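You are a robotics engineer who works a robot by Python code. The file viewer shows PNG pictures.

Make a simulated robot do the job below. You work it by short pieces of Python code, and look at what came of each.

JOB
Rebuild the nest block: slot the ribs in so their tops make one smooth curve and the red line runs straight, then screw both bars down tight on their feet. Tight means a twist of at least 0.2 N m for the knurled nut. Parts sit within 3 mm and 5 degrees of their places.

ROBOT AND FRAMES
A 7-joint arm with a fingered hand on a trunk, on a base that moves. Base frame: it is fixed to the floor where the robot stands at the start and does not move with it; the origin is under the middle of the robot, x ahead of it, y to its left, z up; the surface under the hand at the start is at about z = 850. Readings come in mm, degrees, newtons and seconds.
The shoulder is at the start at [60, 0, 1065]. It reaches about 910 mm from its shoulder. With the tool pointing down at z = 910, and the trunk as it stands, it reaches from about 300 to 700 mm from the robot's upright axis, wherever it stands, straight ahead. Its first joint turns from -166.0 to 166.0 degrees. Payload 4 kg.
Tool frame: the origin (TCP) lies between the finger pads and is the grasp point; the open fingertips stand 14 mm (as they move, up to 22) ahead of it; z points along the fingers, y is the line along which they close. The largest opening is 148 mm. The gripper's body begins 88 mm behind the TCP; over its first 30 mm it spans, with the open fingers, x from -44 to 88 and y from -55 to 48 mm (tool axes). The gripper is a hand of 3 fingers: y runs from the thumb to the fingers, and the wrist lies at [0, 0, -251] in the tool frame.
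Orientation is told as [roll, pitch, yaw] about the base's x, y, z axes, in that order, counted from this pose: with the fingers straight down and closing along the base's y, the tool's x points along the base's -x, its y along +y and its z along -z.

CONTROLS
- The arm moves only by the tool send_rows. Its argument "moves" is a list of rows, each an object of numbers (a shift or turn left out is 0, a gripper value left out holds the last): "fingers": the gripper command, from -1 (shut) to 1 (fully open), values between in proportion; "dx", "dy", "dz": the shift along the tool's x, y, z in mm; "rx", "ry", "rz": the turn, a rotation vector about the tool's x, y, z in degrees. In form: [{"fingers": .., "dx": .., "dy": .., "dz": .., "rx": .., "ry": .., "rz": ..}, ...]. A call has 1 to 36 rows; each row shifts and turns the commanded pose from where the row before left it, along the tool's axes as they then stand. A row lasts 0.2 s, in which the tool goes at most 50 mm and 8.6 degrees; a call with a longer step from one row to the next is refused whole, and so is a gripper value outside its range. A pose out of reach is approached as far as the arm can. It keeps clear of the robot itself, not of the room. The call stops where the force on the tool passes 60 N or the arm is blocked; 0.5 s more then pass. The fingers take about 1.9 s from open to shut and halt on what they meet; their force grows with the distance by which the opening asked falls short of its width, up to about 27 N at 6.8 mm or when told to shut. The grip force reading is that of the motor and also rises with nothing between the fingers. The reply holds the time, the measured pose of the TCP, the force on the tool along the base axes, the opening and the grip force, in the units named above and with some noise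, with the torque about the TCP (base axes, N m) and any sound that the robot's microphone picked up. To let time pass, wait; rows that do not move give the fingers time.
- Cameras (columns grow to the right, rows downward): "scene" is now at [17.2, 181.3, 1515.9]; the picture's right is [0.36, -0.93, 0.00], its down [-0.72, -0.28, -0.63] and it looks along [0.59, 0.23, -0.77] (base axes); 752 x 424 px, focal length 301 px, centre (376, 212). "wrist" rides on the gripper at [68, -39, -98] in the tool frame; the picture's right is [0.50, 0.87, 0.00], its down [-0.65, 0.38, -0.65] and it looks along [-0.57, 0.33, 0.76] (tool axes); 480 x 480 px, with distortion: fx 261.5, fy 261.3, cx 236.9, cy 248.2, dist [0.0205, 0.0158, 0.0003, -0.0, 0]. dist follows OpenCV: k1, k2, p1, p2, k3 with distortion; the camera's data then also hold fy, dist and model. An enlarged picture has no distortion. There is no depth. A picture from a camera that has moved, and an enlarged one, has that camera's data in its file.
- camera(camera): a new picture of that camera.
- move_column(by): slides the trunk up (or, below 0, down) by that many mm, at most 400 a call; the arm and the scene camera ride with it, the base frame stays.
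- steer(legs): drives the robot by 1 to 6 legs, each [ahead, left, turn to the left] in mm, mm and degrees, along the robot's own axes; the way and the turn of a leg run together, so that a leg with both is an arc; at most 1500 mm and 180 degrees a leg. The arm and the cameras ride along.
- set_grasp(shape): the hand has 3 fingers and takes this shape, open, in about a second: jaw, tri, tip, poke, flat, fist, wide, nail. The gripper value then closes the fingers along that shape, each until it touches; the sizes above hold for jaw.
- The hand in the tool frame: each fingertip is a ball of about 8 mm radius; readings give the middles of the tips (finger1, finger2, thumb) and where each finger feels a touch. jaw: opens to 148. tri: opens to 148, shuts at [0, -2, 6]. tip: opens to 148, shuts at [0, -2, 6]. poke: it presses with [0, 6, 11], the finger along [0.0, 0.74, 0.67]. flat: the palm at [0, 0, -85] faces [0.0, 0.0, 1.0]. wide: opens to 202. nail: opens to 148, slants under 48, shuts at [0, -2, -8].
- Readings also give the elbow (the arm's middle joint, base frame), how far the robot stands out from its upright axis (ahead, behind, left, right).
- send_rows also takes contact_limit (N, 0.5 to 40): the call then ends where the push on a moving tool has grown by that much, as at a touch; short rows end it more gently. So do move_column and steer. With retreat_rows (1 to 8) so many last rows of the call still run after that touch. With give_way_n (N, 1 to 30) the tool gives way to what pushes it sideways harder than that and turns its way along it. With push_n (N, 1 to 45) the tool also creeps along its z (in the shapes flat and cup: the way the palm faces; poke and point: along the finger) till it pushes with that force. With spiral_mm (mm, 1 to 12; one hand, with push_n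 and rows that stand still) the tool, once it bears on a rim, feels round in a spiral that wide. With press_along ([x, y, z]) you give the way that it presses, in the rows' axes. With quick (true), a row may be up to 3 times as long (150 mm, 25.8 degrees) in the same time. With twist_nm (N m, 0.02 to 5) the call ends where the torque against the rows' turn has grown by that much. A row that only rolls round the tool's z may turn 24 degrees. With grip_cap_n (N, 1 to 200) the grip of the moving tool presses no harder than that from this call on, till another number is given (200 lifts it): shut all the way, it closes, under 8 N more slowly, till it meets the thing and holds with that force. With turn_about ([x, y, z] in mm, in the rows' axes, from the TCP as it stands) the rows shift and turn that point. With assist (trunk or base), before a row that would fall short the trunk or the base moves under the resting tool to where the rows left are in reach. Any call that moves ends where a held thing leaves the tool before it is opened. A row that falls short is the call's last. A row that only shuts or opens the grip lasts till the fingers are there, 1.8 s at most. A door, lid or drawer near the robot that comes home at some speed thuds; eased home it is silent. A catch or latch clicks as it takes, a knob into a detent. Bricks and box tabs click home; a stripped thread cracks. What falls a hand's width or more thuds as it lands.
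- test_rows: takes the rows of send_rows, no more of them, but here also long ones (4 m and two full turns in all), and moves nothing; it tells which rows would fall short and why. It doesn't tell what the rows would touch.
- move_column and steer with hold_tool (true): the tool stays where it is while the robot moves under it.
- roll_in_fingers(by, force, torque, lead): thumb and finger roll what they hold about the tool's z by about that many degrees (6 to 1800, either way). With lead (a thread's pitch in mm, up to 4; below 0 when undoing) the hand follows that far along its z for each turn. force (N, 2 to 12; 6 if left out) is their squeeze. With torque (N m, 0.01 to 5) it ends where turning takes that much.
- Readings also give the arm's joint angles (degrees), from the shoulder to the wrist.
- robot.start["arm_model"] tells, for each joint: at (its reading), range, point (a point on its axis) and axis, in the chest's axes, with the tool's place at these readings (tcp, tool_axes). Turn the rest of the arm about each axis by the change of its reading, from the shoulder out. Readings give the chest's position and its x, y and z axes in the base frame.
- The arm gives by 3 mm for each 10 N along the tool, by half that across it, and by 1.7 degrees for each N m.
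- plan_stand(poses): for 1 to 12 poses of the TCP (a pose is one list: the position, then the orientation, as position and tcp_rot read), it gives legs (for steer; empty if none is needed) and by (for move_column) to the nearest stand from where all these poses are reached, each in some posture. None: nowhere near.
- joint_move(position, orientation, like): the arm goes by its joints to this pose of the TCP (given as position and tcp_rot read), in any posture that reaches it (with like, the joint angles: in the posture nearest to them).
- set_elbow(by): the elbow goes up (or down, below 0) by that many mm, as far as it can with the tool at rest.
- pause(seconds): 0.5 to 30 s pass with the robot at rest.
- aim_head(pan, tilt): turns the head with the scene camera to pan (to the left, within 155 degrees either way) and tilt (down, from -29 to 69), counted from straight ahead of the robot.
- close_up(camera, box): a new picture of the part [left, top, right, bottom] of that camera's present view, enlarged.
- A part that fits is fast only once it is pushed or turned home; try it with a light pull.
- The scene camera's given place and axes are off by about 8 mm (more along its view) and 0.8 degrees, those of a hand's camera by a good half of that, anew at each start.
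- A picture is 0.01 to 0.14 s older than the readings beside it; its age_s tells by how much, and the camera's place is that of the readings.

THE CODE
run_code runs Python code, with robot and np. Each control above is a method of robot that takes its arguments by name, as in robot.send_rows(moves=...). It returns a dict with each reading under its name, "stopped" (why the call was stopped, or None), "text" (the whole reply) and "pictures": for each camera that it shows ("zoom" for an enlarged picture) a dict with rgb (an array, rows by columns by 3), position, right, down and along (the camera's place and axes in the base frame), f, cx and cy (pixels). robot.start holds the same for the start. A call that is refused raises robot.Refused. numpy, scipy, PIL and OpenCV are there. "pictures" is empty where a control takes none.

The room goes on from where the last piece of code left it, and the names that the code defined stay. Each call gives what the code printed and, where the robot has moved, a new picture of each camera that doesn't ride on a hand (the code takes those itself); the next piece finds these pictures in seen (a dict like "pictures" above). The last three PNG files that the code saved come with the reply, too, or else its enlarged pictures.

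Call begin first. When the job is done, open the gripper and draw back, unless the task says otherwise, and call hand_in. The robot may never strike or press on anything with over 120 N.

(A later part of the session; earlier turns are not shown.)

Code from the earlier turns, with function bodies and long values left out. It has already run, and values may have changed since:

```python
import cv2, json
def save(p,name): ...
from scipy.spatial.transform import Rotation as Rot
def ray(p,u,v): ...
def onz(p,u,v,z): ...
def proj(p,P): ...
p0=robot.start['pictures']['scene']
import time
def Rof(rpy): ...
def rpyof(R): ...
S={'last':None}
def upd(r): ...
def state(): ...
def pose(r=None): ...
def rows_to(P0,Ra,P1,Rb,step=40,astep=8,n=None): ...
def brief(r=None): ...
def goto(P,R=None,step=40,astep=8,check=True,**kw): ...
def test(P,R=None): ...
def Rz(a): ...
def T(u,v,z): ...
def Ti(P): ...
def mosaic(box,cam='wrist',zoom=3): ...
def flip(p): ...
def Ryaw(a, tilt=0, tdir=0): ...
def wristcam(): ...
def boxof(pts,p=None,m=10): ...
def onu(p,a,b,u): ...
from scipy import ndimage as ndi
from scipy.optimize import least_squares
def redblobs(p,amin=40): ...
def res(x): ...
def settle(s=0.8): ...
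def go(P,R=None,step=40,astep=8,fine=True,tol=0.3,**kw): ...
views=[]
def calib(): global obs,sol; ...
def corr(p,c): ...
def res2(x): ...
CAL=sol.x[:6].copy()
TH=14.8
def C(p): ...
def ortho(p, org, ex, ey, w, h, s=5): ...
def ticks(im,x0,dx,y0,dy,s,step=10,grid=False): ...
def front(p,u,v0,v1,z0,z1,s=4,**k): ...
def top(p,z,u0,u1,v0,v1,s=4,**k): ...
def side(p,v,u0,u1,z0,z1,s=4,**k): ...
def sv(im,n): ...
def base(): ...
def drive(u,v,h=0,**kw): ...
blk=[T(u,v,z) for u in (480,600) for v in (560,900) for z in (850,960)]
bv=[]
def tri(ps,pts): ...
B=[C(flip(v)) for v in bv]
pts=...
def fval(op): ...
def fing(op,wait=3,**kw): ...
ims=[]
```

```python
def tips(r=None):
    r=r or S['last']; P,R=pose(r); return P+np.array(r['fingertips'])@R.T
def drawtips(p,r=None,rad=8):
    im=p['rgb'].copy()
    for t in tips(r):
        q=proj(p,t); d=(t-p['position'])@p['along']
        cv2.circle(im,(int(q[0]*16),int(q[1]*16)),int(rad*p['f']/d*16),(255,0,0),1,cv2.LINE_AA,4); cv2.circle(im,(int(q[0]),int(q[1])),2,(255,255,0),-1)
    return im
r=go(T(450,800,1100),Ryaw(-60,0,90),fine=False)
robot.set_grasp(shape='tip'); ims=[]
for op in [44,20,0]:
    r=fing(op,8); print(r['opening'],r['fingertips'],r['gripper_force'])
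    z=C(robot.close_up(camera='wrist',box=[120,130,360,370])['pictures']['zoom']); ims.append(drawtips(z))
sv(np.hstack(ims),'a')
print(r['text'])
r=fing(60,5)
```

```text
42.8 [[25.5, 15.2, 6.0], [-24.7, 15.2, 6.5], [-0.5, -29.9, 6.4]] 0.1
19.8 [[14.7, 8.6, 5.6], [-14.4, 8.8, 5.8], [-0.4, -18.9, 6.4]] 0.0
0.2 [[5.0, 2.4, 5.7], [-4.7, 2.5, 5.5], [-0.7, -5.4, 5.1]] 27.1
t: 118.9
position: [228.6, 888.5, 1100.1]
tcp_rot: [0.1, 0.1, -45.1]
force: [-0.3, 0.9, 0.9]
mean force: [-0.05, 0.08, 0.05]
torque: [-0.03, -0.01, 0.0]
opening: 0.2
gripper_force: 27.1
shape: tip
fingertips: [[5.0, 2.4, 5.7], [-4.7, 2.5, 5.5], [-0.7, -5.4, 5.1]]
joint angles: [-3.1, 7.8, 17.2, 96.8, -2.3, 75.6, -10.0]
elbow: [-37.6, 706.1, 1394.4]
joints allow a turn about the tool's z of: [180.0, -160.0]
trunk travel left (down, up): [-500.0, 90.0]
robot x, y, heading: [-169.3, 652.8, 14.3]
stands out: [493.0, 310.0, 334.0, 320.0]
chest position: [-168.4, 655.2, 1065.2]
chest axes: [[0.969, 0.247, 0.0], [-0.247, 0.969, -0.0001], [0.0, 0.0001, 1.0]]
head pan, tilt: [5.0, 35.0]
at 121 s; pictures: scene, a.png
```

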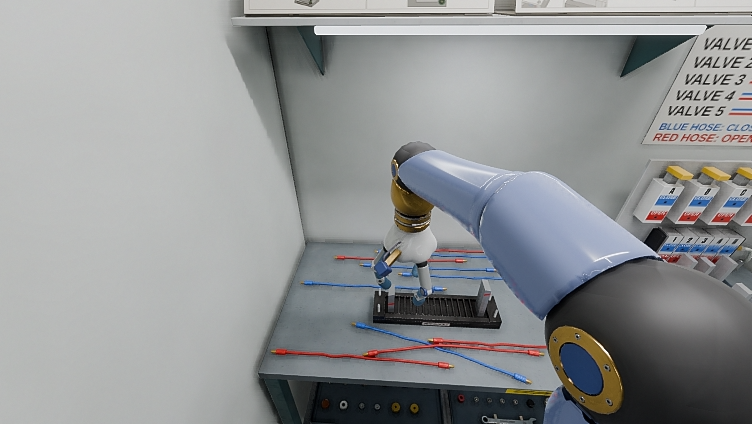

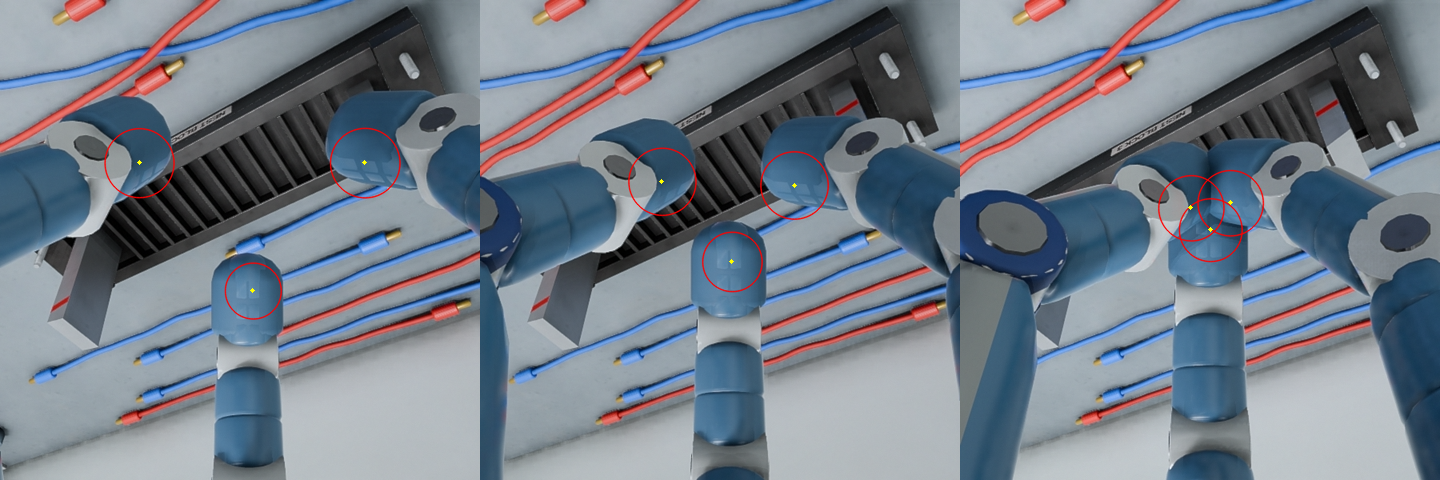

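```python
M=np.array([-13,-7.5,6.])
def gpose(G,psi=0,th=15):
    R=Ryaw(-60+psi,th,90+psi); return T(*G)-R@M,R
def gnow(r=None):
    P,R=pose(r); return Ti(P+R@M)
robot.aim_head(pan=-15,tilt=50)
r=go(*gpose([570.2,592.9,1020],0.7,15)); brief()
r=go(*gpose([570.2,592.9,985],0.7,15)); brief()
r=go(*gpose([570.2,592.9,956],0.7,15),step=10,contact_limit=3); brief(); print(gnow()); print(Ti(tips()))
z=C(robot.close_up(camera='wrist',box=[100,100,380,380])['pictures']['zoom']); sv(drawtips(z),'a')
def scenezoom(P,w=125):
    p=robot.camera(camera='scene')['pictures']['scene']; q=proj(p,P); h=w*424/752
    x=float(np.clip(q[0]-w/2,0,752-w)); y=float(np.clip(q[1]-h/2,0,424-h))
    return robot.close_up(camera='scene',box=[x,y,x+w,y+h])['pictures']['zoom']
save(scenezoom(T(570,593,950)),'b.png')
```

```text
t 127.1 pos [395.2, 732.8, 1030.9] rot [7.7, 12.8, -43.6] F [0.0, 0.36, -0.24] open 58.7 gf 0.0 stop None
t 130.4 pos [398.2, 731.3, 993.9] rot [7.2, 13.1, -43.5] F [-0.32, -0.25, 0.37] open 58.7 gf 0.1 stop None
t 135.0 pos [396.5, 731.5, 966.0] rot [7.5, 12.7, -43.5] F [-0.03, -0.11, 0.2] open 58.7 gf 0.0 stop None
[570.41 592.96 956.38]
[[570.15 643.97 969.68]
 [603.36 589.09 955.04]
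 [537.66 589.08 955.17]]
at 135 s; pictures: scene, a.png, b.png
```

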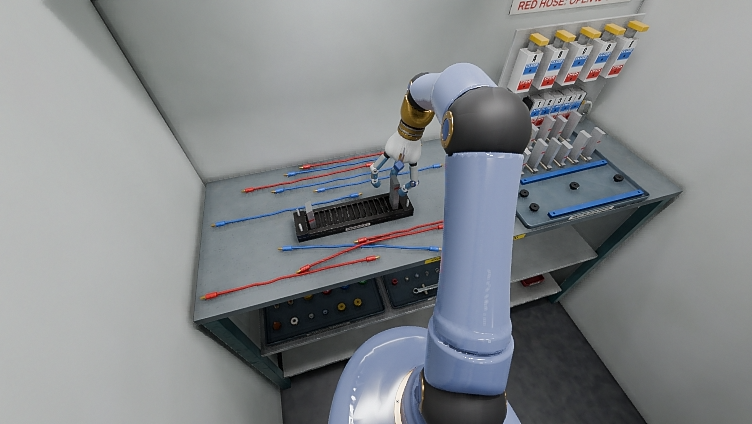

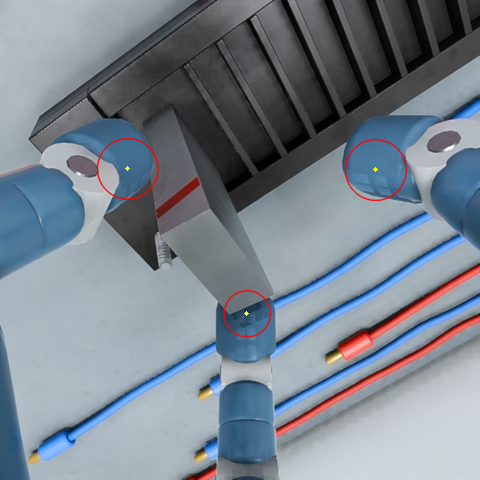

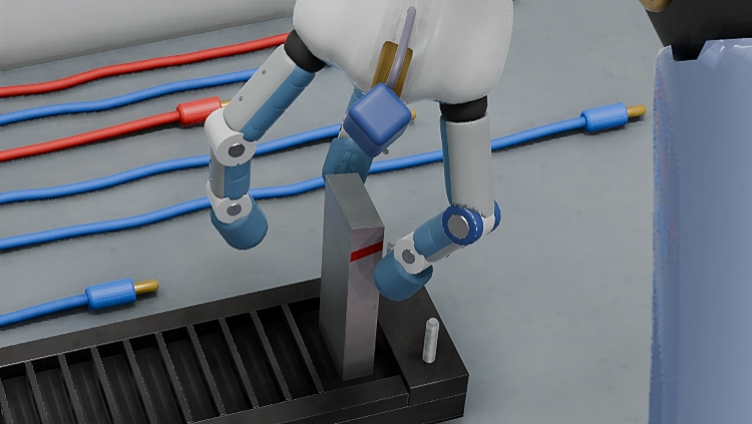

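```python
def extra(r):
    return {k:v for k,v in r.items() if k not in ['stopped','text','t','position','tcp_rot','force','torque','opening','gripper_force','shape','fingertips','joint angles','elbow','trunk travel left (down, up)','robot x, y, heading','stands out','chest position','chest axes','head pan, tilt','pictures','mean force',"joints allow a turn about the tool's z of"]}
for op in [52,48,44,40,36]:
    r=fing(op,5); print(op,r['opening'],r['gripper_force'],r.get('mean force'),Ti(tips()).round(1).tolist(),extra(r))
z=C(robot.close_up(camera='wrist',box=[100,100,380,380])['pictures']['zoom']); sv(drawtips(z),'a')
save(scenezoom(T(570,593,950)),'b.png')
```

```text
52 51.0 0.1 [0.19, -0.05, -0.2] [[569.9, 640.3, 968.8], [599.6, 592.1, 956.3], [540.3, 590.3, 955.2]] {}
48 48.3 0.0 [0.61, 0.23, -0.06] [[569.3, 639.5, 968.5], [598.0, 592.4, 956.2], [543.2, 591.6, 956.3]] {}
44 44.0 0.0 [1.29, 0.08, 0.0] [[570.3, 635.8, 968.5], [597.4, 593.2, 955.9], [544.9, 592.2, 955.9]] {'touch': [None, [-23.6, 10.5, 5.9], None]}
40 39.5 7.0 [2.09, -0.09, -0.25] [[571.6, 621.4, 967.7], [597.1, 593.7, 956.9], [549.5, 593.7, 956.5]] {'touch': [None, [-20.6, 11.2, 5.1], [-2.5, -19.4, 4.8]]}
36 36.7 6.8 [1.74, -1.53, 0.04] [[570.9, 624.9, 968.3], [596.2, 593.2, 958.0], [549.1, 594.1, 958.3]] {'touch': [None, [-21.9, 11.1, 6.3], [-3.2, -19.8, 5.5]]}
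at 143 s; pictures: scene, a.png, b.png
```

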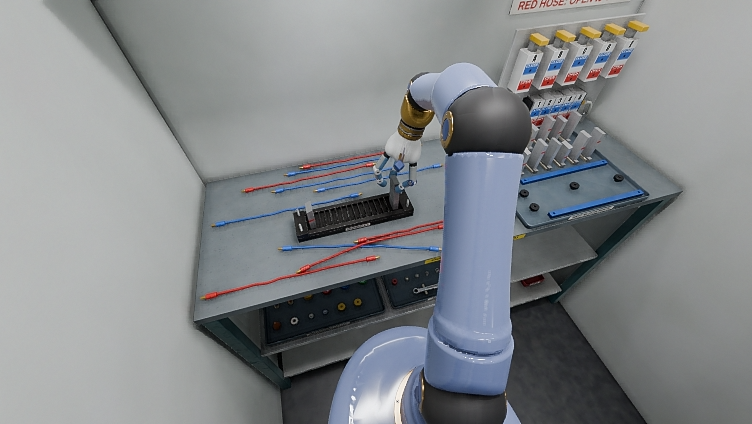

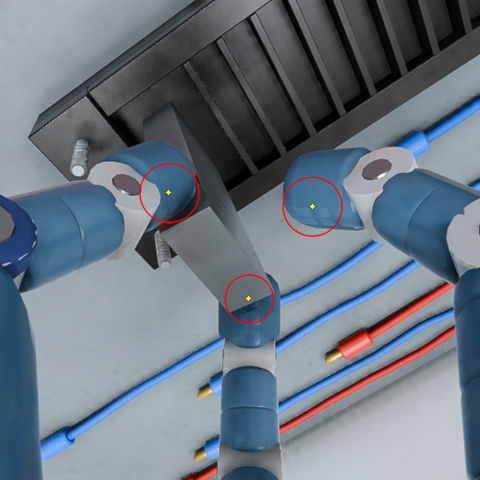

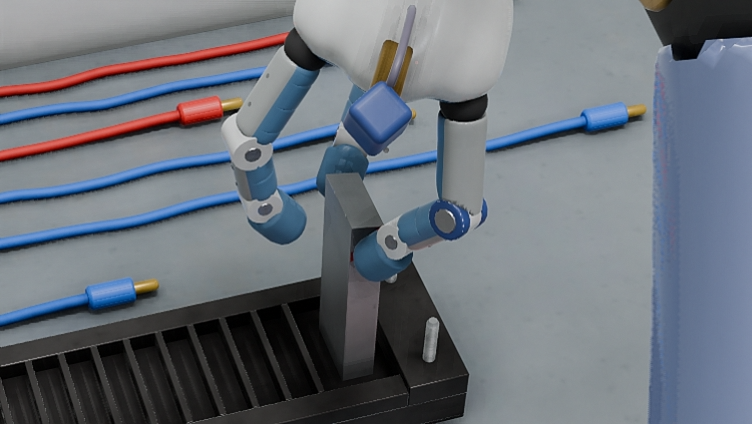

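```python
def touches(r=None):
    r=r or S['last']; P,R=pose(r)
    return [None if t is None else Ti(P+R@np.array(t)).round(1).tolist() for t in r.get('touch',[None]*3)]
def rep():
    r=S['last']; print(r['opening'],'gf',r['gripper_force'],'F',Ti(r.get('mean force',r['force'])).round(1),'tips',Ti(tips()).round(1).tolist(),'touch',touches())
calv=[]
mm=mosaic([150,150,290,300],zoom=4); mm['state']=S['last']; calv.append(mm)
r=fing(54,5); rep()
r=go(*gpose([572.9,592.9,956],0.7,15)); print(gnow())
for op in [38,34,30,26]:
    r=fing(op,5); print(op,end=': '); rep()
    r=settle(1.0); print(op,end=': '); rep()
z=C(robot.close_up(camera='wrist',box=[100,100,380,380])['pictures']['zoom']); sv(drawtips(z),'a')
r=fing(54,5); rep()
```

```text
54.5 gf 0.0 F [ 0.3 -0.2  0.1] tips [[569.2, 639.9, 969.4], [601.2, 591.2, 957.0], [539.9, 589.3, 955.7]] touch [None, None, None]
[571.95 592.94 955.75]
38: 38.7 gf 3.4 F [-0.3 -0.8  0. ] tips [[573.3, 630.6, 968.1], [597.8, 592.1, 956.8], [548.8, 592.5, 957.2]] touch [None, [590.8, 591.9, 957.3], [555.8, 592.4, 958.6]]
38: 38.0 gf 1.9 F [0.1 0.1 0.4] tips [[572.4, 628.7, 968.4], [597.8, 592.1, 956.6], [548.8, 592.5, 957.0]] touch [None, [591.6, 593.1, 957.5], [555.6, 593.7, 957.1]]
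34: 35.1 gf 4.9 F [-0.4 -1.1  0.3] tips [[571.8, 618.0, 968.5], [597.5, 592.6, 957.3], [549.4, 593.0, 956.5]] touch [None, [591.8, 593.0, 956.7], [554.9, 593.2, 957.1]]
34: 34.3 gf 5.0 F [-0.3 -0.7  0.4] tips [[573.2, 620.5, 967.6], [597.5, 592.6, 957.6], [549.4, 593.0, 956.8]] touch [None, [591.7, 592.7, 957.9], [555.6, 593.3, 957.3]]
30: 33.1 gf 11.9 F [-0.9 -1.8  0. ] tips [[571.5, 611.5, 969.3], [596.9, 592.7, 957.7], [550.9, 592.8, 956.8]] touch [None, [591.7, 592.1, 957.1], [554.6, 593.4, 957.5]]
30: 33.2 gf 12.0 F [-0.5 -1.7  0.3] tips [[571.5, 611.6, 969.2], [596.0, 593.6, 957.6], [551.0, 592.9, 956.8]] touch [None, [591.5, 593.2, 956.4], [555.0, 593.3, 957.0]]
26: 33.0 gf 19.2 F [-1.2 -1.2  0.1] tips [[571.1, 608.0, 971.8], [594.4, 594.2, 958.8], [549.6, 594.1, 957.7]] touch [[570.8, 602.0, 970.3], [589.8, 593.6, 958.4], [553.8, 595.2, 958.3]]
26: 33.0 gf 20.7 F [-1.4 -1.5 -0.1] tips [[571.1, 608.1, 971.7], [594.4, 594.3, 958.8], [549.6, 594.0, 957.7]] touch [[570.7, 601.1, 971.6], [589.8, 594.0, 958.5], [553.5, 594.6, 958.1]]
54.6 gf 0.0 F [-0.3 -0.2 -0.1] tips [[571.6, 640.3, 971.2], [602.1, 590.5, 957.3], [540.6, 589.7, 957.7]] touch [None, None, None]
at 162 s; pictures: scene, a.png
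```

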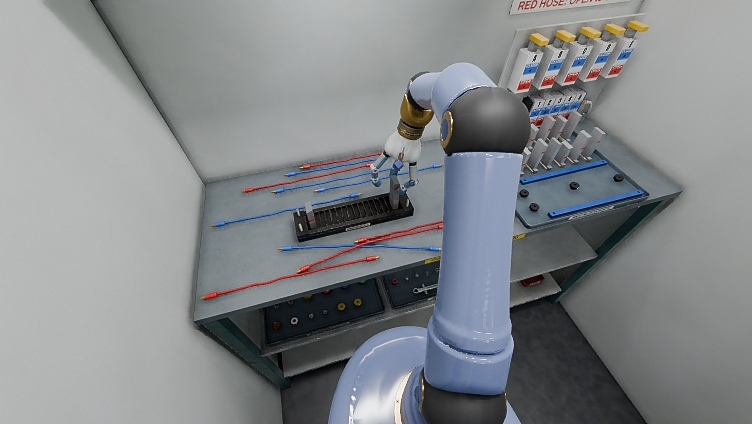

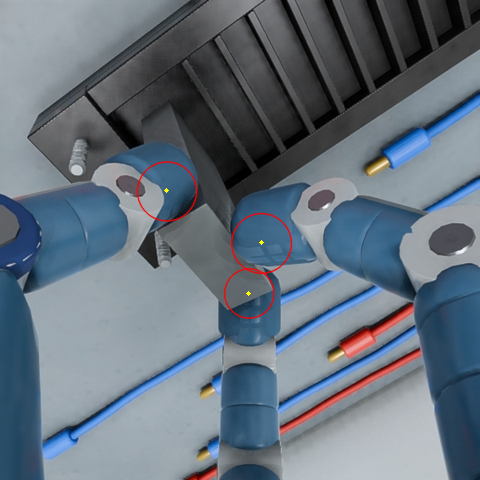

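```python
r=go(*gpose([572.9,592.9,1030],0.7,15),step=20,fine=False); brief()
r=fing(148,3)
r=go(T(570,610,1040),Ryaw(-60),fine=False); brief(); print(r["joints allow a turn about the tool's z of"])
def roll(a):
    n=int(np.ceil(abs(a)/15)); r=upd(robot.send_rows(moves=[{'rz':a/n}]*n)); return settle(1.2)
roll(-100)
rv=[]
reg=[T(u,v,z) for u in (525,615) for v in (545,680) for z in (850,)]+[T(u,v,970) for u in (550,590) for v in (583,602)]
for i in range(7):
    mm=mosaic(boxof(reg,m=5),zoom=3); mm['state']=S['last']; rv.append(mm); print(S['last']['joint angles'],S['last']['position'])
    if i<6: roll(45)
for i,n in [(0,'a'),(3,'b'),(6,'c')]: save(flip(rv[i]),n+'.png')
```

```text
t 164.1 pos [399.4, 732.6, 1039.9] rot [7.8, 13.1, -43.5] F [0.17, 0.0, 0.02] open 54.6 gf 0.0 stop None
t 168.0 pos [394.9, 734.0, 1039.2] rot [0.0, 0.1, -45.4] F [0.14, -0.16, 0.17] open 147.4 gf 0.0 stop None
Traceback (most recent call last):
  File "code21", line 4, in <module>
    r=go(T(570,610,1040),Ryaw(-60),fine=False); brief(); print(r["joints allow a turn about the tool's z of"])
                                                               ~^^^^^^^^^^^^^^^^^^^^^^^^^^^^^^^^^^^^^^^^^^^^^
KeyError: "joints allow a turn about the tool's z of"
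at 168 s; pictures: scene
```

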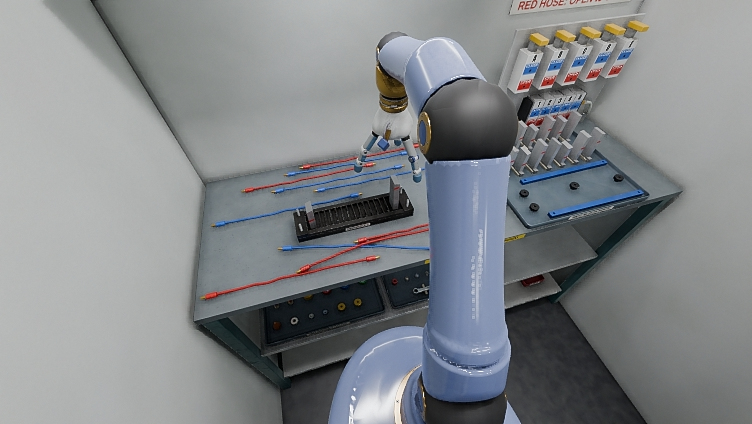

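```python
print(S['last']['joint angles'])
def roll(a):
    n=int(np.ceil(abs(a)/15)); r=upd(robot.send_rows(moves=[{'rz':a/n}]*n)); return settle(1.2)
roll(-90)
rv=[]
reg=[T(u,v,z) for u in (525,615) for v in (545,680) for z in (850,)]+[T(u,v,970) for u in (550,590) for v in (583,602)]
for i in range(7):
    mm=mosaic(boxof(reg,m=5),zoom=3); mm['state']=S['last']; rv.append(mm); print(S['last']['joint angles'],S['last']['position'])
    if i<6: roll(45)
for i,n in [(0,'a'),(3,'b'),(6,'c')]: save(flip(rv[i]),n+'.png')
```

```text
[10.5, 27.8, 5.1, 78.7, -2.4, 73.6, -35.6]
[21.9, 29.4, 22.2, 78.4, -11.2, 74.6, -119.6] [394.8, 736.0, 1039.0]
[16.2, 28.4, 13.5, 78.4, -6.5, 74.2, -77.9] [395.9, 735.4, 1040.2]
[10.5, 27.8, 5.0, 78.6, -2.3, 73.7, -35.9] [395.8, 735.6, 1040.3]
[4.7, 27.8, -3.5, 78.7, 1.9, 73.6, 6.2] [396.4, 735.0, 1039.8]
[-1.1, 28.0, -12.1, 78.8, 6.0, 73.7, 48.3] [395.7, 735.3, 1039.4]
[-6.8, 28.9, -20.7, 78.7, 10.4, 74.2, 90.1] [395.9, 735.3, 1039.4]
[-12.6, 30.3, -29.7, 78.6, 15.0, 74.9, 132.1] [396.0, 735.0, 1038.6]
at 184 s; pictures: scene, a.png, b.png, c.png
```

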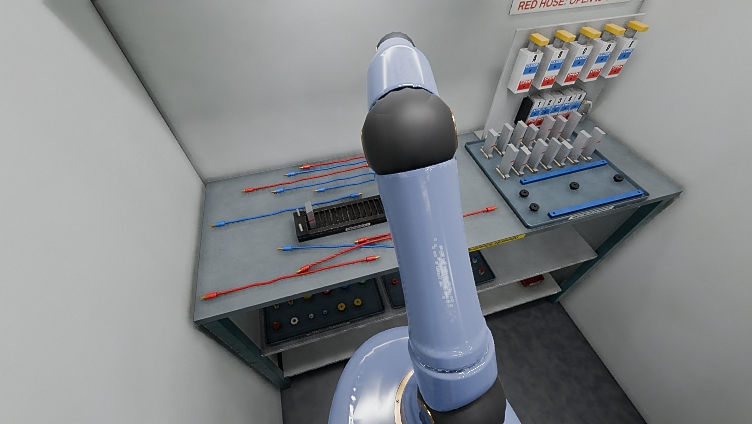

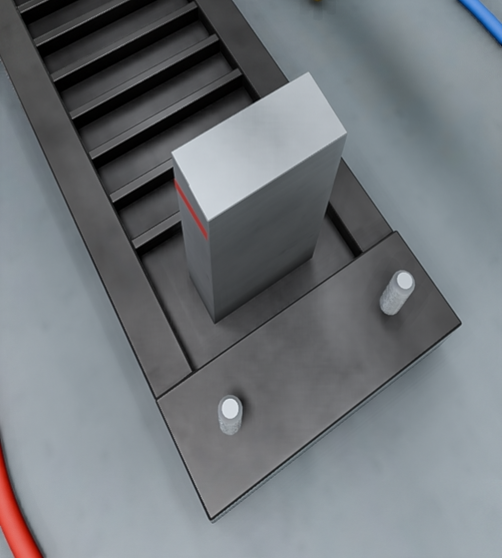

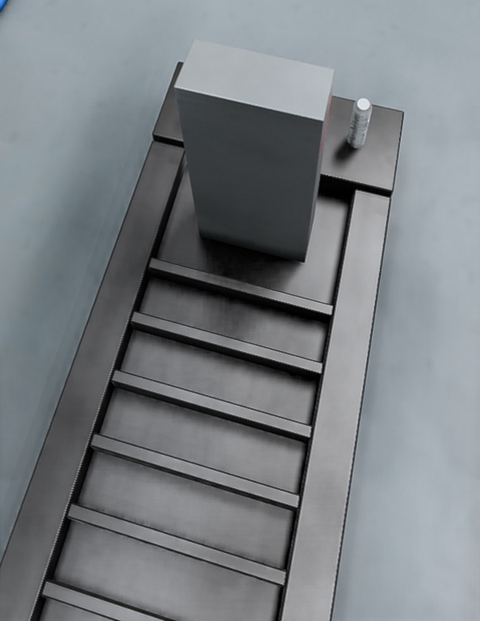

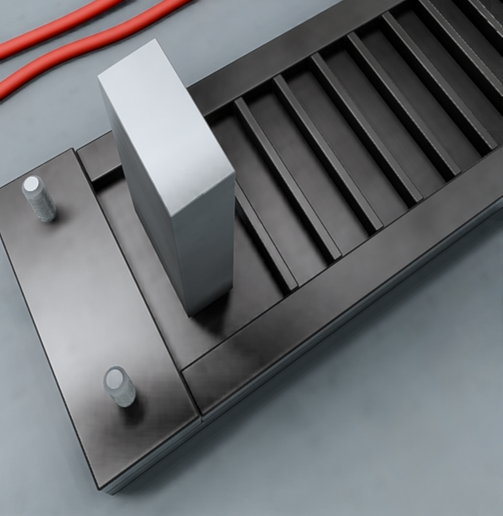

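```python
def prism(u0,u1,v0,v1,z0,za,zb=None):
    # box; top height za at v0, zb at v1
    zb=za if zb is None else zb
    return np.array([[u0,v0,z0],[u1,v0,z0],[u1,v1,z0],[u0,v1,z0],[u0,v0,za],[u1,v0,za],[u1,v1,zb],[u0,v1,zb]],float)
FACES=[(0,3,2,1),(4,5,6,7),(0,1,5,4),(1,2,6,5),(2,3,7,6),(3,0,4,7)]
E_TOP=[(4,5),(5,6),(6,7),(7,4)]; E_VERT=[(0,4),(1,5),(2,6),(3,7)]; E_BOT=[(0,1),(1,2),(2,3),(3,0)]
def planes(V):
    c=V.mean(0); N=[];D=[]
    for f in FACES:
        n=np.cross(V[f[2]]-V[f[0]],V[f[3]]-V[f[1]]); n/=np.linalg.norm(n)
        if n@(V[f[0]]-c)<0: n=-n
        N.append(n); D.append(n@V[f[0]])
    return np.array(N),np.array(D)
def occluded(o,X,polys,shr=0.15):
    occ=np.zeros(len(X),bool); d=X-o
    for V in polys:
        N,D=planes(V); D=D-shr
        den=d@N.T; num=D-N@o
        with np.errstate(divide='ignore',invalid='ignore'): t=num/den
        tin=np.where(den<0,t,-np.inf).max(1); tout=np.where(den>0,t,np.inf).min(1)
        occ|=(tin<tout)&(tin<1)&(tout>0)
    return occ
def block_model(b):
    P=[];E=[]
    def add(V,es): P.append(V); E.extend([(len(P)-1,i,j) for i,j in es])
    add(prism(-b['hd'],b['hd'],b['ei'],b['eo'],b['zf'],b['zLi'],b['zLo']),E_TOP+E_VERT)
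    add(prism(-b['hd'],b['hd'],-b['eo'],-b['ei'],b['zf'],b['zRo'],b['zRi']),E_TOP+E_VERT)
    add(prism(-b['hw'],b['hw'],b['bi'],b['bo'],b['zf'],b['zb']),E_TOP+E_VERT)
    add(prism(-b['hw'],b['hw'],-b['bo'],-b['bi'],b['zf'],b['zb']),E_TOP+E_VERT)
    add(prism(-b['hw'],-b['ri'],-b['bi'],b['bi'],b['zf'],b['zr']),[(5,6),(7,4)])
    add(prism(b['ri'],b['hw'],-b['bi'],b['bi'],b['zf'],b['zr']),[(5,6),(7,4)])
    add(prism(-b['hw'],b['hw'],-b['bo'],b['bo'],b['z0'],b['zf']),E_BOT+E_VERT)
    for k in range(-6,7): add(prism(-b['ri'],b['ri'],k*b['p']-b['dw'],k*b['p']+b['dw'],b['zf'],b['zd']),[(4,5),(6,7)])
    Rb=Rz(b['psi'])@Rot.from_euler('xy',[b.get('rx',0),b.get('ry',0)],degrees=True).as_matrix(); o=np.array([0,0,875.])
    P=[((V-o)@Rb.T+o+np.array([b['u'],b['v'],b.get('dz',0)]))@Rz(TH).T for V in P]
    return P,E
def gray(p):
    if 'g' not in p: p['g']=ndi.gaussian_filter(np.sqrt(p['rgb'].astype(np.float32).mean(2)/255)*255,0.7)
    return p['g']
def fingermask(p):
    if 'fm' not in p:
        im=p['rgb'].astype(int); m=((im[...,2]-im[...,0])>38)|(im.sum(2)==0)
        m=ndi.binary_opening(m,iterations=2); p['fm']=ndi.binary_dilation(m,iterations=5)
    return p['fm']
def find_edges(p,P,E,rad,ds=2.5,minc=2.5,mask=True,occ=None):
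    idx=[];ts=[]
    for k,(a,i,j) in enumerate(E):
        L=np.linalg.norm(P[a][j]-P[a][i]); n=max(2,int(L/ds)); m=min(0.25,1.2/L)
        t=np.linspace(m,1-m,n); idx+=[k]*n; ts+=list(t)
    idx=np.array(idx); ts=np.array(ts)
    A=np.array([P[a][i] for a,i,j in E]); Bv=np.array([P[a][j] for a,i,j in E])
    X=A[idx]+(Bv-A)[idx]*ts[:,None]
    o=np.array(p['position']); ok=((X-o)@p['along']>20)&~occluded(o,X,list(P)+list(occ or []))
    q=proj(p,X); dq=proj(p,X+(Bv-A)[idx]*1e-3)-q; dq/=np.linalg.norm(dq,axis=1)[:,None]; nn=np.stack([-dq[:,1],dq[:,0]],1)
    g=gray(p); H,W=g.shape; ok&=(q[:,0]>rad+4)&(q[:,0]<W-rad-4)&(q[:,1]>rad+4)&(q[:,1]<H-rad-4)
    idx,ts,q,nn,dq=idx[ok],ts[ok],q[ok],nn[ok],dq[ok]
    if mask:
        k=~fingermask(p)[q[:,1].astype(int),q[:,0].astype(int)]; idx,ts,q,nn,dq=idx[k],ts[k],q[k],nn[k],dq[k]
    if len(idx)==0: return idx,ts,q,nn
    s=np.arange(-rad-1,rad+1.01,0.5); prof=0
    for l in (-3,-1.5,0,1.5,3):
        c=q[:,None,:]+nn[:,None,:]*s[None,:,None]+dq[:,None,:]*l-0.5
        prof=prof+ndi.map_coordinates(g,[c[...,1],c[...,0]],order=1,mode='nearest')/5
    gr=np.abs(prof[:,2:]-prof[:,:-2]); ss=s[1:-1]
    pk=(gr[:,1:-1]>=gr[:,2:])&(gr[:,1:-1]>gr[:,:-2])
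    sc=np.where(pk,np.sqrt(gr[:,1:-1])*np.exp(-0.5*(ss[1:-1]/(rad*0.8))**2),0); j=sc.argmax(1)+1; ar=np.arange(len(j))
    y0,y1,y2=gr[ar,j-1],gr[ar,j],gr[ar,j+1]; off=ss[j]+0.25*(y0-y2)/np.minimum(y0-2*y1+y2,-1e-6)
    k=(y1>minc)&(sc.max(1)>0)
    return idx[k],ts[k],(q+nn*off[:,None])[k],nn[k]
def edge_res(p,P,E,f):
    idx,ts,q,nn=f
    if len(idx)==0: return np.zeros(0)
    A=np.array([P[a][i] for a,i,j in E]); Bv=np.array([P[a][j] for a,i,j in E])
    return ((proj(p,A[idx]+(Bv-A)[idx]*ts[:,None])-q)*nn).sum(1)
def overlay(p,P,E,occ=None,col=(0,255,0),im=None):
    im=p['rgb'].copy() if im is None else im; o=np.array(p['position'])
    X=np.concatenate([np.linspace(P[a][i],P[a][j],max(3,int(np.linalg.norm(P[a][i]-P[a][j])/1.0))) for a,i,j in E])
    X=X[~occluded(o,X,list(P)+list(occ or []))]; q=np.floor(proj(p,X)).astype(int); H,W=im.shape[:2]
    k=(q[:,0]>=0)&(q[:,0]<W)&(q[:,1]>=0)&(q[:,1]<H); im[q[k,1],q[k,0]]=col; return im
BL=dict(u=568.7,v=711.3,psi=0.7,hd=18,ei=111,eo=126,zf=867,zLi=938.7,zLo=932.6,zRi=967.5,zRo=965.2,hw=42,bi=135,bo=165,zb=879.4,ri=30,zr=876,z0=849.5,p=16.05,dw=1.5,zd=875)
allv=bv+rv+calv
for v_ in allv: gray(v_); fingermask(v_)
keys=list(BL.keys())
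def shift(p,d):
    q=dict(p); q['position']=np.array(p['position'])+d; return q
def fit_all(cal,b,rads,dv=None):
    n=len(allv); x=np.r_[cal,[b[k] for k in keys],np.zeros(3*n) if dv is None else dv.ravel()]; x0=x.copy(); nk=len(keys)
    for rad in rads:
        def un(x): return [shift(corr(v,x[:6]),x[6+nk+3*i:9+nk+3*i]) for i,v in enumerate(allv)],block_model(dict(zip(keys,x[6:6+nk])))
        vs,(P,E)=un(x); F=[find_edges(v,P,E,rad,ds=4) for v in vs]
        def rs(x):
            vs,(P,E)=un(x)
            return np.concatenate([edge_res(v,P,E,f) for v,f in zip(vs,F)])
        def rob(x):
            e=rs(x); c=max(0.7,rad/4); e=np.sign(e)*c*np.sqrt(np.log1p((e/c)**2))
            return np.r_[e,(x[6:6+nk]-x0[6:6+nk])*0.5,x[6+nk:]*4]
        x=least_squares(rob,x,max_nfev=6).x
        print(rad,np.median(abs(rs(x))).round(2),x[:6])
    return x[:6],dict(zip(keys,x[6:6+nk])),x[6+nk:].reshape(-1,3)
t0=time.time()
cal2,BL2,dv=fit_all(CAL,BL,[10,7,5,3,2.5])
print(time.time()-t0,{k:round(v,2) for k,v in BL2.items()}); print(Ti(dv))
P,E=block_model(BL2)
for i,n in [(0,'a'),(8,'b'),(12,'c')]: sv(overlay(shift(corr(allv[i],cal2),dv[i]),P,E)[::-1,::-1],n)
```

```text
10 0.64 [-0.2  -0.61  0.13 -2.12 -0.91  0.33]
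7 0.41 [-0.24 -0.63  0.12 -2.11 -1.25  1.14]
5 0.44 [-0.23 -0.63  0.12 -2.1  -1.33  1.39]
3 0.4 [-0.22 -0.62  0.12 -2.18 -1.29  1.54]
2.5 0.38 [-0.22 -0.61  0.12 -2.26 -1.3   1.7 ]
10.686960697174072 {'u': np.float64(569.91), 'v': np.float64(711.01), 'psi': np.float64(0.73), 'hd': np.float64(17.86), 'ei': np.float64(110.17), 'eo': np.float64(125.71), 'zf': np.float64(866.93), 'zLi': np.float64(937.87), 'zLo': np.float64(931.95), 'zRi': np.float64(968.07), 'zRo': np.float64(965.06), 'hw': np.float64(41.7), 'bi': np.float64(135.03), 'bo': np.float64(164.41), 'zb': np.float64(879.33), 'ri': np.float64(29.61), 'zr': np.float64(875.67), 'z0': np.float64(848.55), 'p': np.float64(15.98), 'dw': np.float64(1.5), 'zd': np.float64(875.88)}
[[-0.3  -0.72  0.4 ]
 [ 1.02 -0.47 -0.63]
 [-0.11 -0.18  0.69]
 [ 0.16  0.9  -0.28]
 [ 0.45  0.15 -0.03]
 [-0.24 -0.29  0.18]
 [-0.43  0.31 -0.17]
 [ 0.51 -0.46  0.05]
 [-1.24 -0.89 -0.07]
 [ 1.27 -0.26  0.36]
 [-0.19 -0.19  0.05]
 [-0.06  0.44 -0.16]
 [-0.86  1.67 -0.36]]
at 184 s; pictures: a.png, b.png, c.png
```

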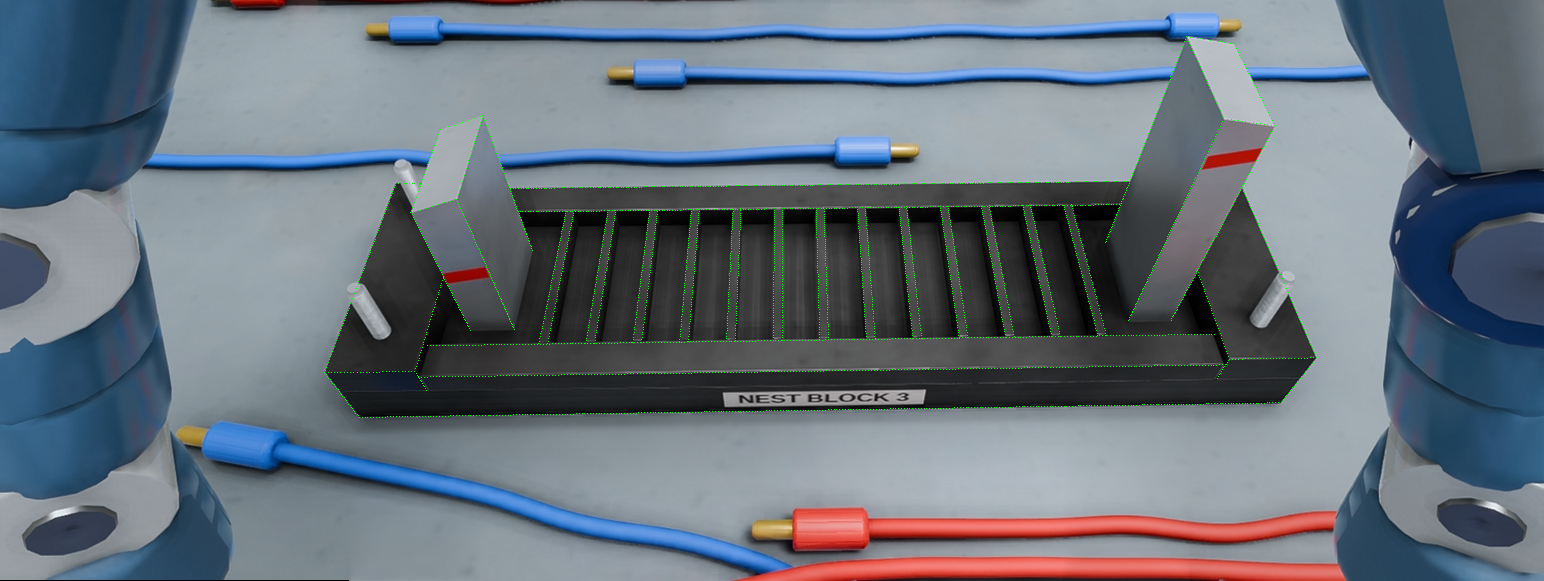

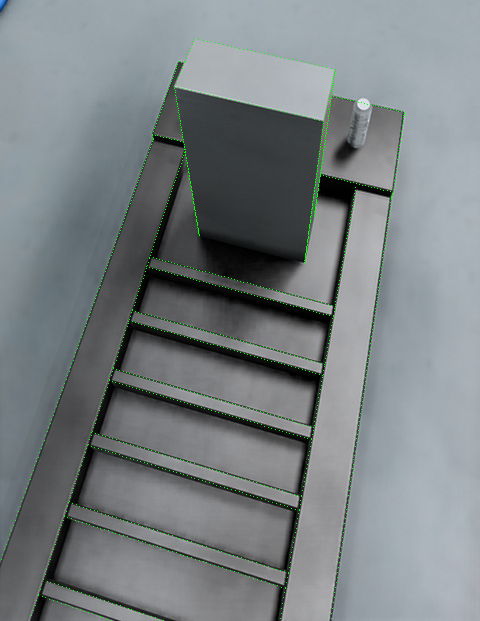

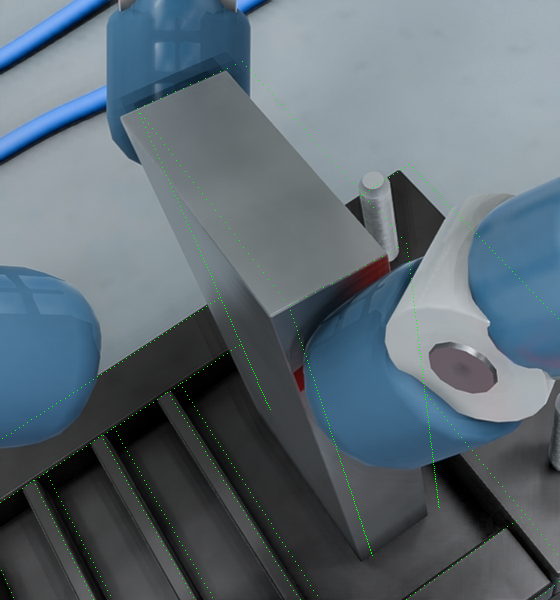

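```python
BL=dict(BL2); BL.update(hd=18,p=16.0,dw=1.5,dz=0,rx=0,ry=0); CAL=cal2.copy()
def fit(vs,model,par,free,rads=(10,6,4,2.5),prior=None,ds=2.5,verbose=False,occ=None,mask=True,minc=2.5):
    x=np.array([par[k] for k in free],float); x0=x.copy(); pw=np.array([(prior or {}).get(k,0.05) for k in free])
    def un(x): return model({**par,**dict(zip(free,x))})
    for rad in rads:
        P,E=un(x); F=[find_edges(v,P,E,rad,ds=ds,occ=occ,mask=mask,minc=minc) for v in vs]
        def rs(x):
            P,E=un(x); return np.concatenate([edge_res(v,P,E,f) for v,f in zip(vs,F)])
        def rob(x):
            e=rs(x); c=max(0.7,rad/4); e=np.sign(e)*c*np.sqrt(np.log1p((e/c)**2)); return np.r_[e,(x-x0)*pw]
        x=least_squares(rob,x,max_nfev=10).x
    e=rs(x); out={**par,**dict(zip(free,map(float,x)))}; out['med']=float(np.median(abs(e))) if len(e) else 9; out['n']=int((abs(e)<1).sum()); out['N']=len(e)
    return out
def show(d,ks): print({k:round(d[k],2) for k in list(ks)+['med','n','N'] if k in d})
vw=C(calv[0]); best=None
for du in (-2,0,2):
  for dv_ in (-2,0,2):
    f=fit([vw],block_model,{**BL,'u':BL['u']+du,'v':BL['v']+dv_},['u','v','dz','psi'],rads=(16,10,6,3),prior={'psi':20}); show(f,['u','v','dz','psi'])
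    if best is None or f['n']>best['n']: best=f
P,E=block_model(best); sv(overlay(vw,P,E)[::-1,::-1],'a')
print(Ti(P[1]))
print(touches(calv[0]['state']),Ti(tips(calv[0]['state'])))
```

```text
{'u': 570.58, 'v': 709.13, 'dz': 0.89, 'psi': 0.75, 'med': 0.57, 'n': 80, 'N': 130}
{'u': 570.81, 'v': 711.79, 'dz': 0.35, 'psi': 0.78, 'med': 0.52, 'n': 187, 'N': 259}
{'u': 570.87, 'v': 711.78, 'dz': 0.26, 'psi': 0.78, 'med': 0.5, 'n': 189, 'N': 258}
{'u': 570.7, 'v': 709.19, 'dz': 0.6, 'psi': 0.74, 'med': 0.67, 'n': 85, 'N': 131}
{'u': 570.87, 'v': 711.78, 'dz': 0.26, 'psi': 0.78, 'med': 0.5, 'n': 189, 'N': 258}
{'u': 570.87, 'v': 711.78, 'dz': 0.26, 'psi': 0.78, 'med': 0.5, 'n': 189, 'N': 258}
{'u': 571.11, 'v': 711.73, 'dz': -0.11, 'psi': 0.79, 'med': 0.34, 'n': 203, 'N': 262}
{'u': 570.81, 'v': 711.79, 'dz': 0.35, 'psi': 0.78, 'med': 0.52, 'n': 187, 'N': 259}
{'u': 570.81, 'v': 711.79, 'dz': 0.35, 'psi': 0.78, 'med': 0.52, 'n': 187, 'N': 259}
[[554.84 585.78 866.82]
 [590.84 586.28 866.82]
 [590.62 601.81 866.82]
 [554.63 601.32 866.82]
 [554.84 585.78 964.95]
 [590.84 586.28 964.95]
 [590.62 601.81 967.96]
 [554.63 601.32 967.96]]
[None, [591.3, 593.6, 957.2], [555.2, 593.6, 958.2]] [[570.94 624.86 968.27]
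 [596.24 593.21 958.  ]
 [549.08 594.12 958.31]]
at 184 s; pictures: a.png
```

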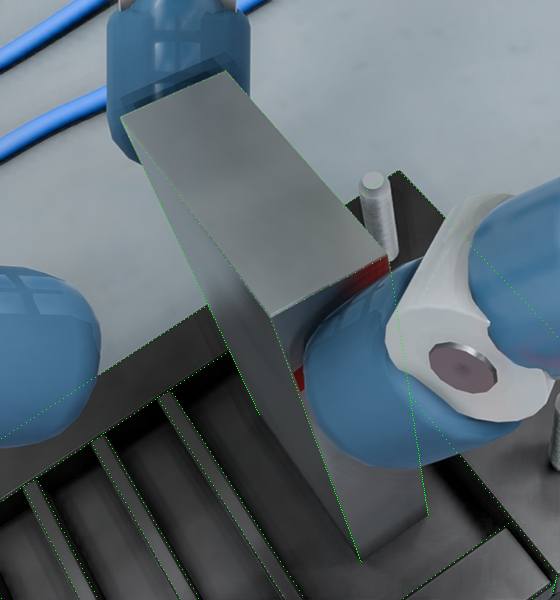

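```python
roll(-180); brief()
r=go(T(480,660,1080),Ryaw(-30),fine=False); brief()
robot.aim_head(pan=20,tilt=69)
p=robot.camera(camera='scene')['pictures']['scene']; save(p,'a.png')
print(S['last']['stands out'])
r=drive(0,60); print(base(), r['stands out'])
robot.aim_head(pan=-10,tilt=35)
r=settle(1)
mm=mosaic([60,200,420,450],zoom=2); mm['state']=S['last']; valv=[mm]; save(flip(mm),'b.png')
```

```text
t 187.9 pos [394.7, 734.9, 1039.1] rot [-0.2, 0.0, -45.5] F [-0.1, -0.03, 0.15] open 147.4 gf 0.0 stop None
t 190.0 pos [296.8, 760.1, 1080.6] rot [-0.3, 0.0, -15.4] F [-0.16, -0.25, -0.3] open 147.4 gf 0.0 stop None
[568.0, 310.0, 321.0, 320.0]
(array([ 3.82, 68.5 ]), -0.40000000000000036) [568.0, 310.0, 343.0, 326.0]
at 198 s; pictures: scene, a.png, b.png
```

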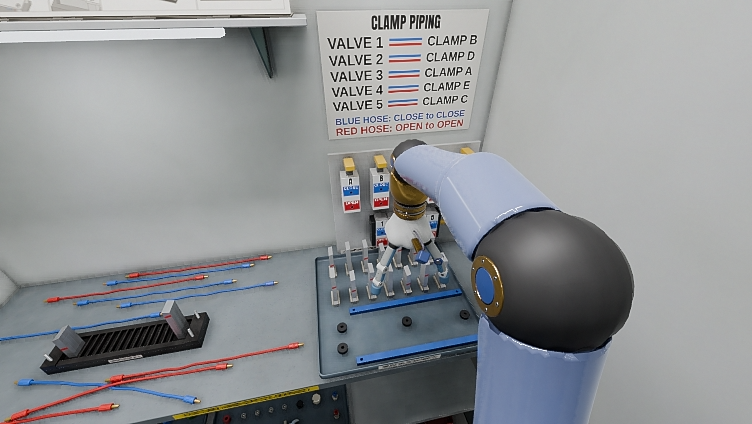

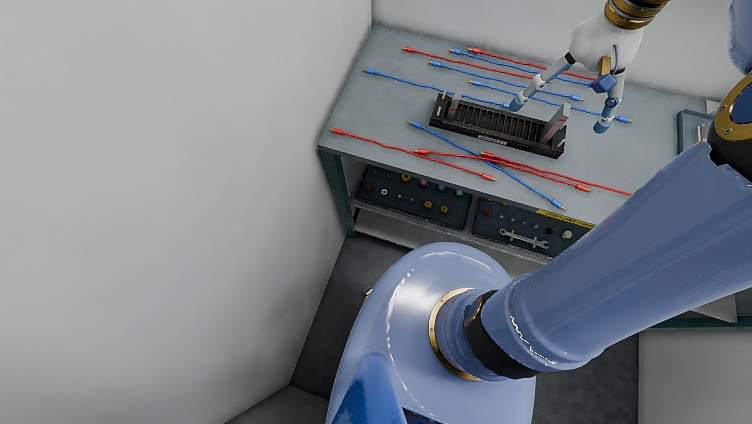

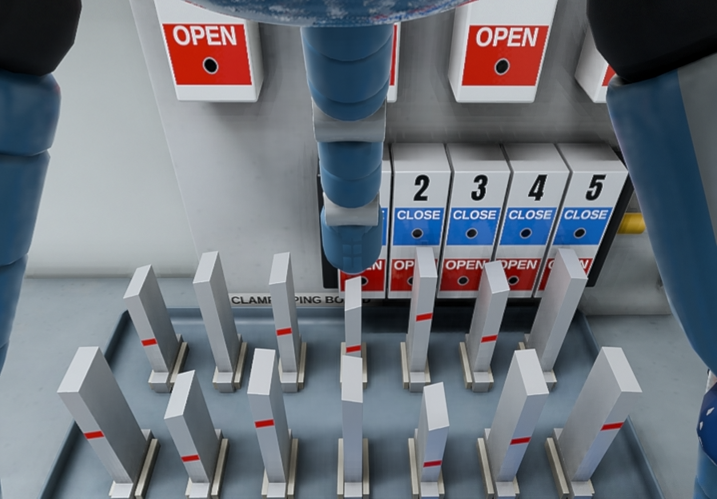

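```python
V0=C(flip(views[0])); V2=C(flip(views[2])); V7=C(flip(valv[0]))
print('4 close',tri([V0,V7],[(825,184),(526,232)]),'3 close',tri([V0,V7],[(741,152),(471,233)]),'2 close',tri([V0,V7],[(666,122),(416,233)]))
ps=robot.camera(camera='scene')['pictures']['scene']
print('A open',tri([ps,V7],[(352,204),(210,66)]), tri([p0,V7],[(417,121),(210,66)]))
uv=tri([V0,V7],[(741,152),(471,233)])[0][0]
for q in [(393,171),(627,171),(388,298),(587,298)]: print(onu(V7,*q,uv))
RIBS=['f1','f2','f3','f4','f5','f6','f7','b1','b2','b3','b4','b5','b6','b7']
ORDER=['f5','b4','f2','b1','b6','f4','b3','f6','b7','f1','b5','f7','f3','b2']
REV={'f4','b2','b7'}
TOPS=dict(f5=(924.3,928.3),b4=(930,934.5),f2=(936.5,940.3),b1=(942,945.5),b6=(946,949.3),f4=(950,952.5),b3=(953.7,955.8),f6=(956.2,957.5),b7=(958.3,959),f1=(960,960.3),b5=(960,959.8),f7=(959,958.3),f3=(958,957),b2=(956.5,955))
RB={}
for n in RIBS:
    RB[n]=dict(u=611.1 if n[0]=='f' else 716.3,v=208.5-52.15*(int(n[1])-1),z=853.5,psi=180. if n in REV else 0.,rx=0.,ry=0.,hl=TOPS[n][0]-853.5,hr=TOPS[n][1]-853.5,ht=5.75,hd=18.,fl=29.,fh=12.3,ch=2.)
def rib_local(b):
    return [prism(-b['hd'],b['hd'],-b['ht'],b['ht'],b['fh'],b['hr'],b['hl']),prism(-b['fl'],b['fl'],-b['ht'],b['ht'],b['ch'],b['fh'])]
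def rib_R(b): return Rot.from_euler('xy',[b['rx'],b['ry']],degrees=True).as_matrix()@Rz(b['psi'])
def rib_model(b):
    Rb=rib_R(b); P=[(V@Rb.T+np.array([b['u'],b['v'],b['z']]))@Rz(TH).T for V in rib_local(b)]
    return P,[(0,i,j) for i,j in E_TOP+E_VERT]+[(1,5,6),(1,7,4)]+[(1,i,j) for i,j in E_VERT]+[(1,4,5),(1,6,7)]
def others(n): return [V for k in RB if k!=n for V in rib_model(RB[k])[0]]
for v_ in views: gray(v_); fingermask(v_)
VS=[C(v_) for v_ in views]
for n in RIBS:
    f=fit(VS,rib_model,RB[n],['u','v','hl','hr','ht','hd','fl','fh','rx'],rads=(6,4,3),occ=others(n),ds=3); print(n,end=' '); show(f,['u','v','hl','hr','ht','hd','fl','fh','rx']); RB[n]['fit']=f
```

```text
4 close (array([743.93, -75.36, 966.29]), np.float64(0.4058469231602281)) 3 close (array([743.82, -35.02, 965.48]), np.float64(0.3435971910731921)) 2 close (array([744.35,   5.32, 965.02]), np.float64(0.34367008829134565))
A open (array([ 757.79,  138.58, 1067.01]), np.float64(2.3284945811070057)) (array([ 743.48,  138.6 , 1068.65]), np.float64(6.4386381933075425))
[ 743.82   24.66 1011.87]
[ 743.82 -132.02 1012.57]
[743.82  23.29 906.33]
[ 743.82 -140.14  906.58]
f1 {'u': 611.61, 'v': 207.54, 'hl': 105.79, 'hr': 105.96, 'ht': 5.96, 'hd': 17.85, 'fl': 28.53, 'fh': 12.3, 'rx': -0.08, 'med': 0.56, 'n': 741, 'N': 999}
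f2 {'u': 611.65, 'v': 155.74, 'hl': 82.29, 'hr': 86.0, 'ht': 5.98, 'hd': 17.85, 'fl': 28.65, 'fh': 11.53, 'rx': -0.04, 'med': 0.46, 'n': 682, 'N': 921}
f3 {'u': 611.67, 'v': 103.86, 'hl': 104.35, 'hr': 103.21, 'ht': 5.93, 'hd': 17.91, 'fl': 28.58, 'fh': 11.95, 'rx': 0.02, 'med': 0.4, 'n': 824, 'N': 1120}
f4 {'u': 611.81, 'v': 51.99, 'hl': 96.4, 'hr': 98.99, 'ht': 5.99, 'hd': 17.85, 'fl': 28.55, 'fh': 11.49, 'rx': 0.0, 'med': 0.56, 'n': 791, 'N': 1050}
f5 {'u': 612.08, 'v': 0.02, 'hl': 70.51, 'hr': 75.17, 'ht': 5.91, 'hd': 17.92, 'fl': 28.87, 'fh': 12.39, 'rx': 0.02, 'med': 0.61, 'n': 612, 'N': 823}
f6 {'u': 612.0, 'v': -51.7, 'hl': 102.49, 'hr': 104.13, 'ht': 5.98, 'hd': 17.91, 'fl': 28.84, 'fh': 12.39, 'rx': 0.07, 'med': 0.62, 'n': 601, 'N': 920}
f7 {'u': 612.2, 'v': -103.73, 'hl': 105.7, 'hr': 105.25, 'ht': 5.86, 'hd': 18.1, 'fl': 28.52, 'fh': 12.2, 'rx': -0.01, 'med': 0.65, 'n': 428, 'N': 657}
b1 {'u': 716.45, 'v': 207.76, 'hl': 87.62, 'hr': 90.96, 'ht': 5.97, 'hd': 17.72, 'fl': 28.57, 'fh': 11.57, 'rx': -0.06, 'med': 0.34, 'n': 623, 'N': 831}
b2 {'u': 716.27, 'v': 155.78, 'hl': 102.31, 'hr': 100.62, 'ht': 5.99, 'hd': 17.73, 'fl': 28.04, 'fh': 11.22, 'rx': -0.11, 'med': 0.37, 'n': 660, 'N': 892}
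b3 {'u': 716.48, 'v': 104.17, 'hl': 99.44, 'hr': 101.83, 'ht': 5.99, 'hd': 17.95, 'fl': 28.22, 'fh': 11.99, 'rx': 0.12, 'med': 0.49, 'n': 695, 'N': 883}
b4 {'u': 716.55, 'v': 52.24, 'hl': 77.02, 'hr': 81.19, 'ht': 6.14, 'hd': 17.74, 'fl': 28.35, 'fh': 11.75, 'rx': 0.11, 'med': 0.52, 'n': 594, 'N': 743}
b5 {'u': 716.62, 'v': 0.44, 'hl': 106.06, 'hr': 106.02, 'ht': 6.01, 'hd': 17.96, 'fl': 28.37, 'fh': 12.31, 'rx': 0.2, 'med': 0.58, 'n': 822, 'N': 1024}
b6 {'u': 716.79, 'v': -51.37, 'hl': 92.62, 'hr': 95.73, 'ht': 6.05, 'hd': 17.99, 'fl': 28.68, 'fh': 12.55, 'rx': 0.15, 'med': 0.55, 'n': 633, 'N': 876}
b7 {'u': 716.78, 'v': -103.46, 'hl': 104.9, 'hr': 105.66, 'ht': 5.96, 'hd': 17.91, 'fl': 29.14, 'fh': 12.54, 'rx': 0.01, 'med': 0.59, 'n': 433, 'N': 626}
at 198 s; pictures: none, as the robot has not moved
```

```python
fv={}
ims=[]
for op in [54,36,20]:
    r=fing(op,6); z=C(robot.close_up(camera='wrist',box=[0,80,480,400])['pictures']['zoom']); z['state']=r; fv[op]=z; ims.append(drawtips(z)); print(r['fingertips'],z['f'],z['cx'],z['cy'])
sv(np.hstack(ims),'a')
robot.aim_head(pan=-20,tilt=45)
P,R=pose(); sz=scenezoom(P-R[:,2]*70,w=200); save(sz,'b.png')
```

```text
[[29.0, 17.2, 5.7], [-29.2, 16.3, 5.5], [0.1, -35.8, 6.2]] 268.4 237.0 248.1
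[[22.3, 13.7, 5.4], [-22.6, 12.2, 6.4], [0.5, -26.6, 6.1]] 268.4 237.0 248.1
[[14.8, 9.3, 5.8], [-16.8, 9.3, 5.9], [0.7, -17.4, 6.8]] 268.4 237.0 248.1
at 207 s; pictures: scene, a.png, b.png
```

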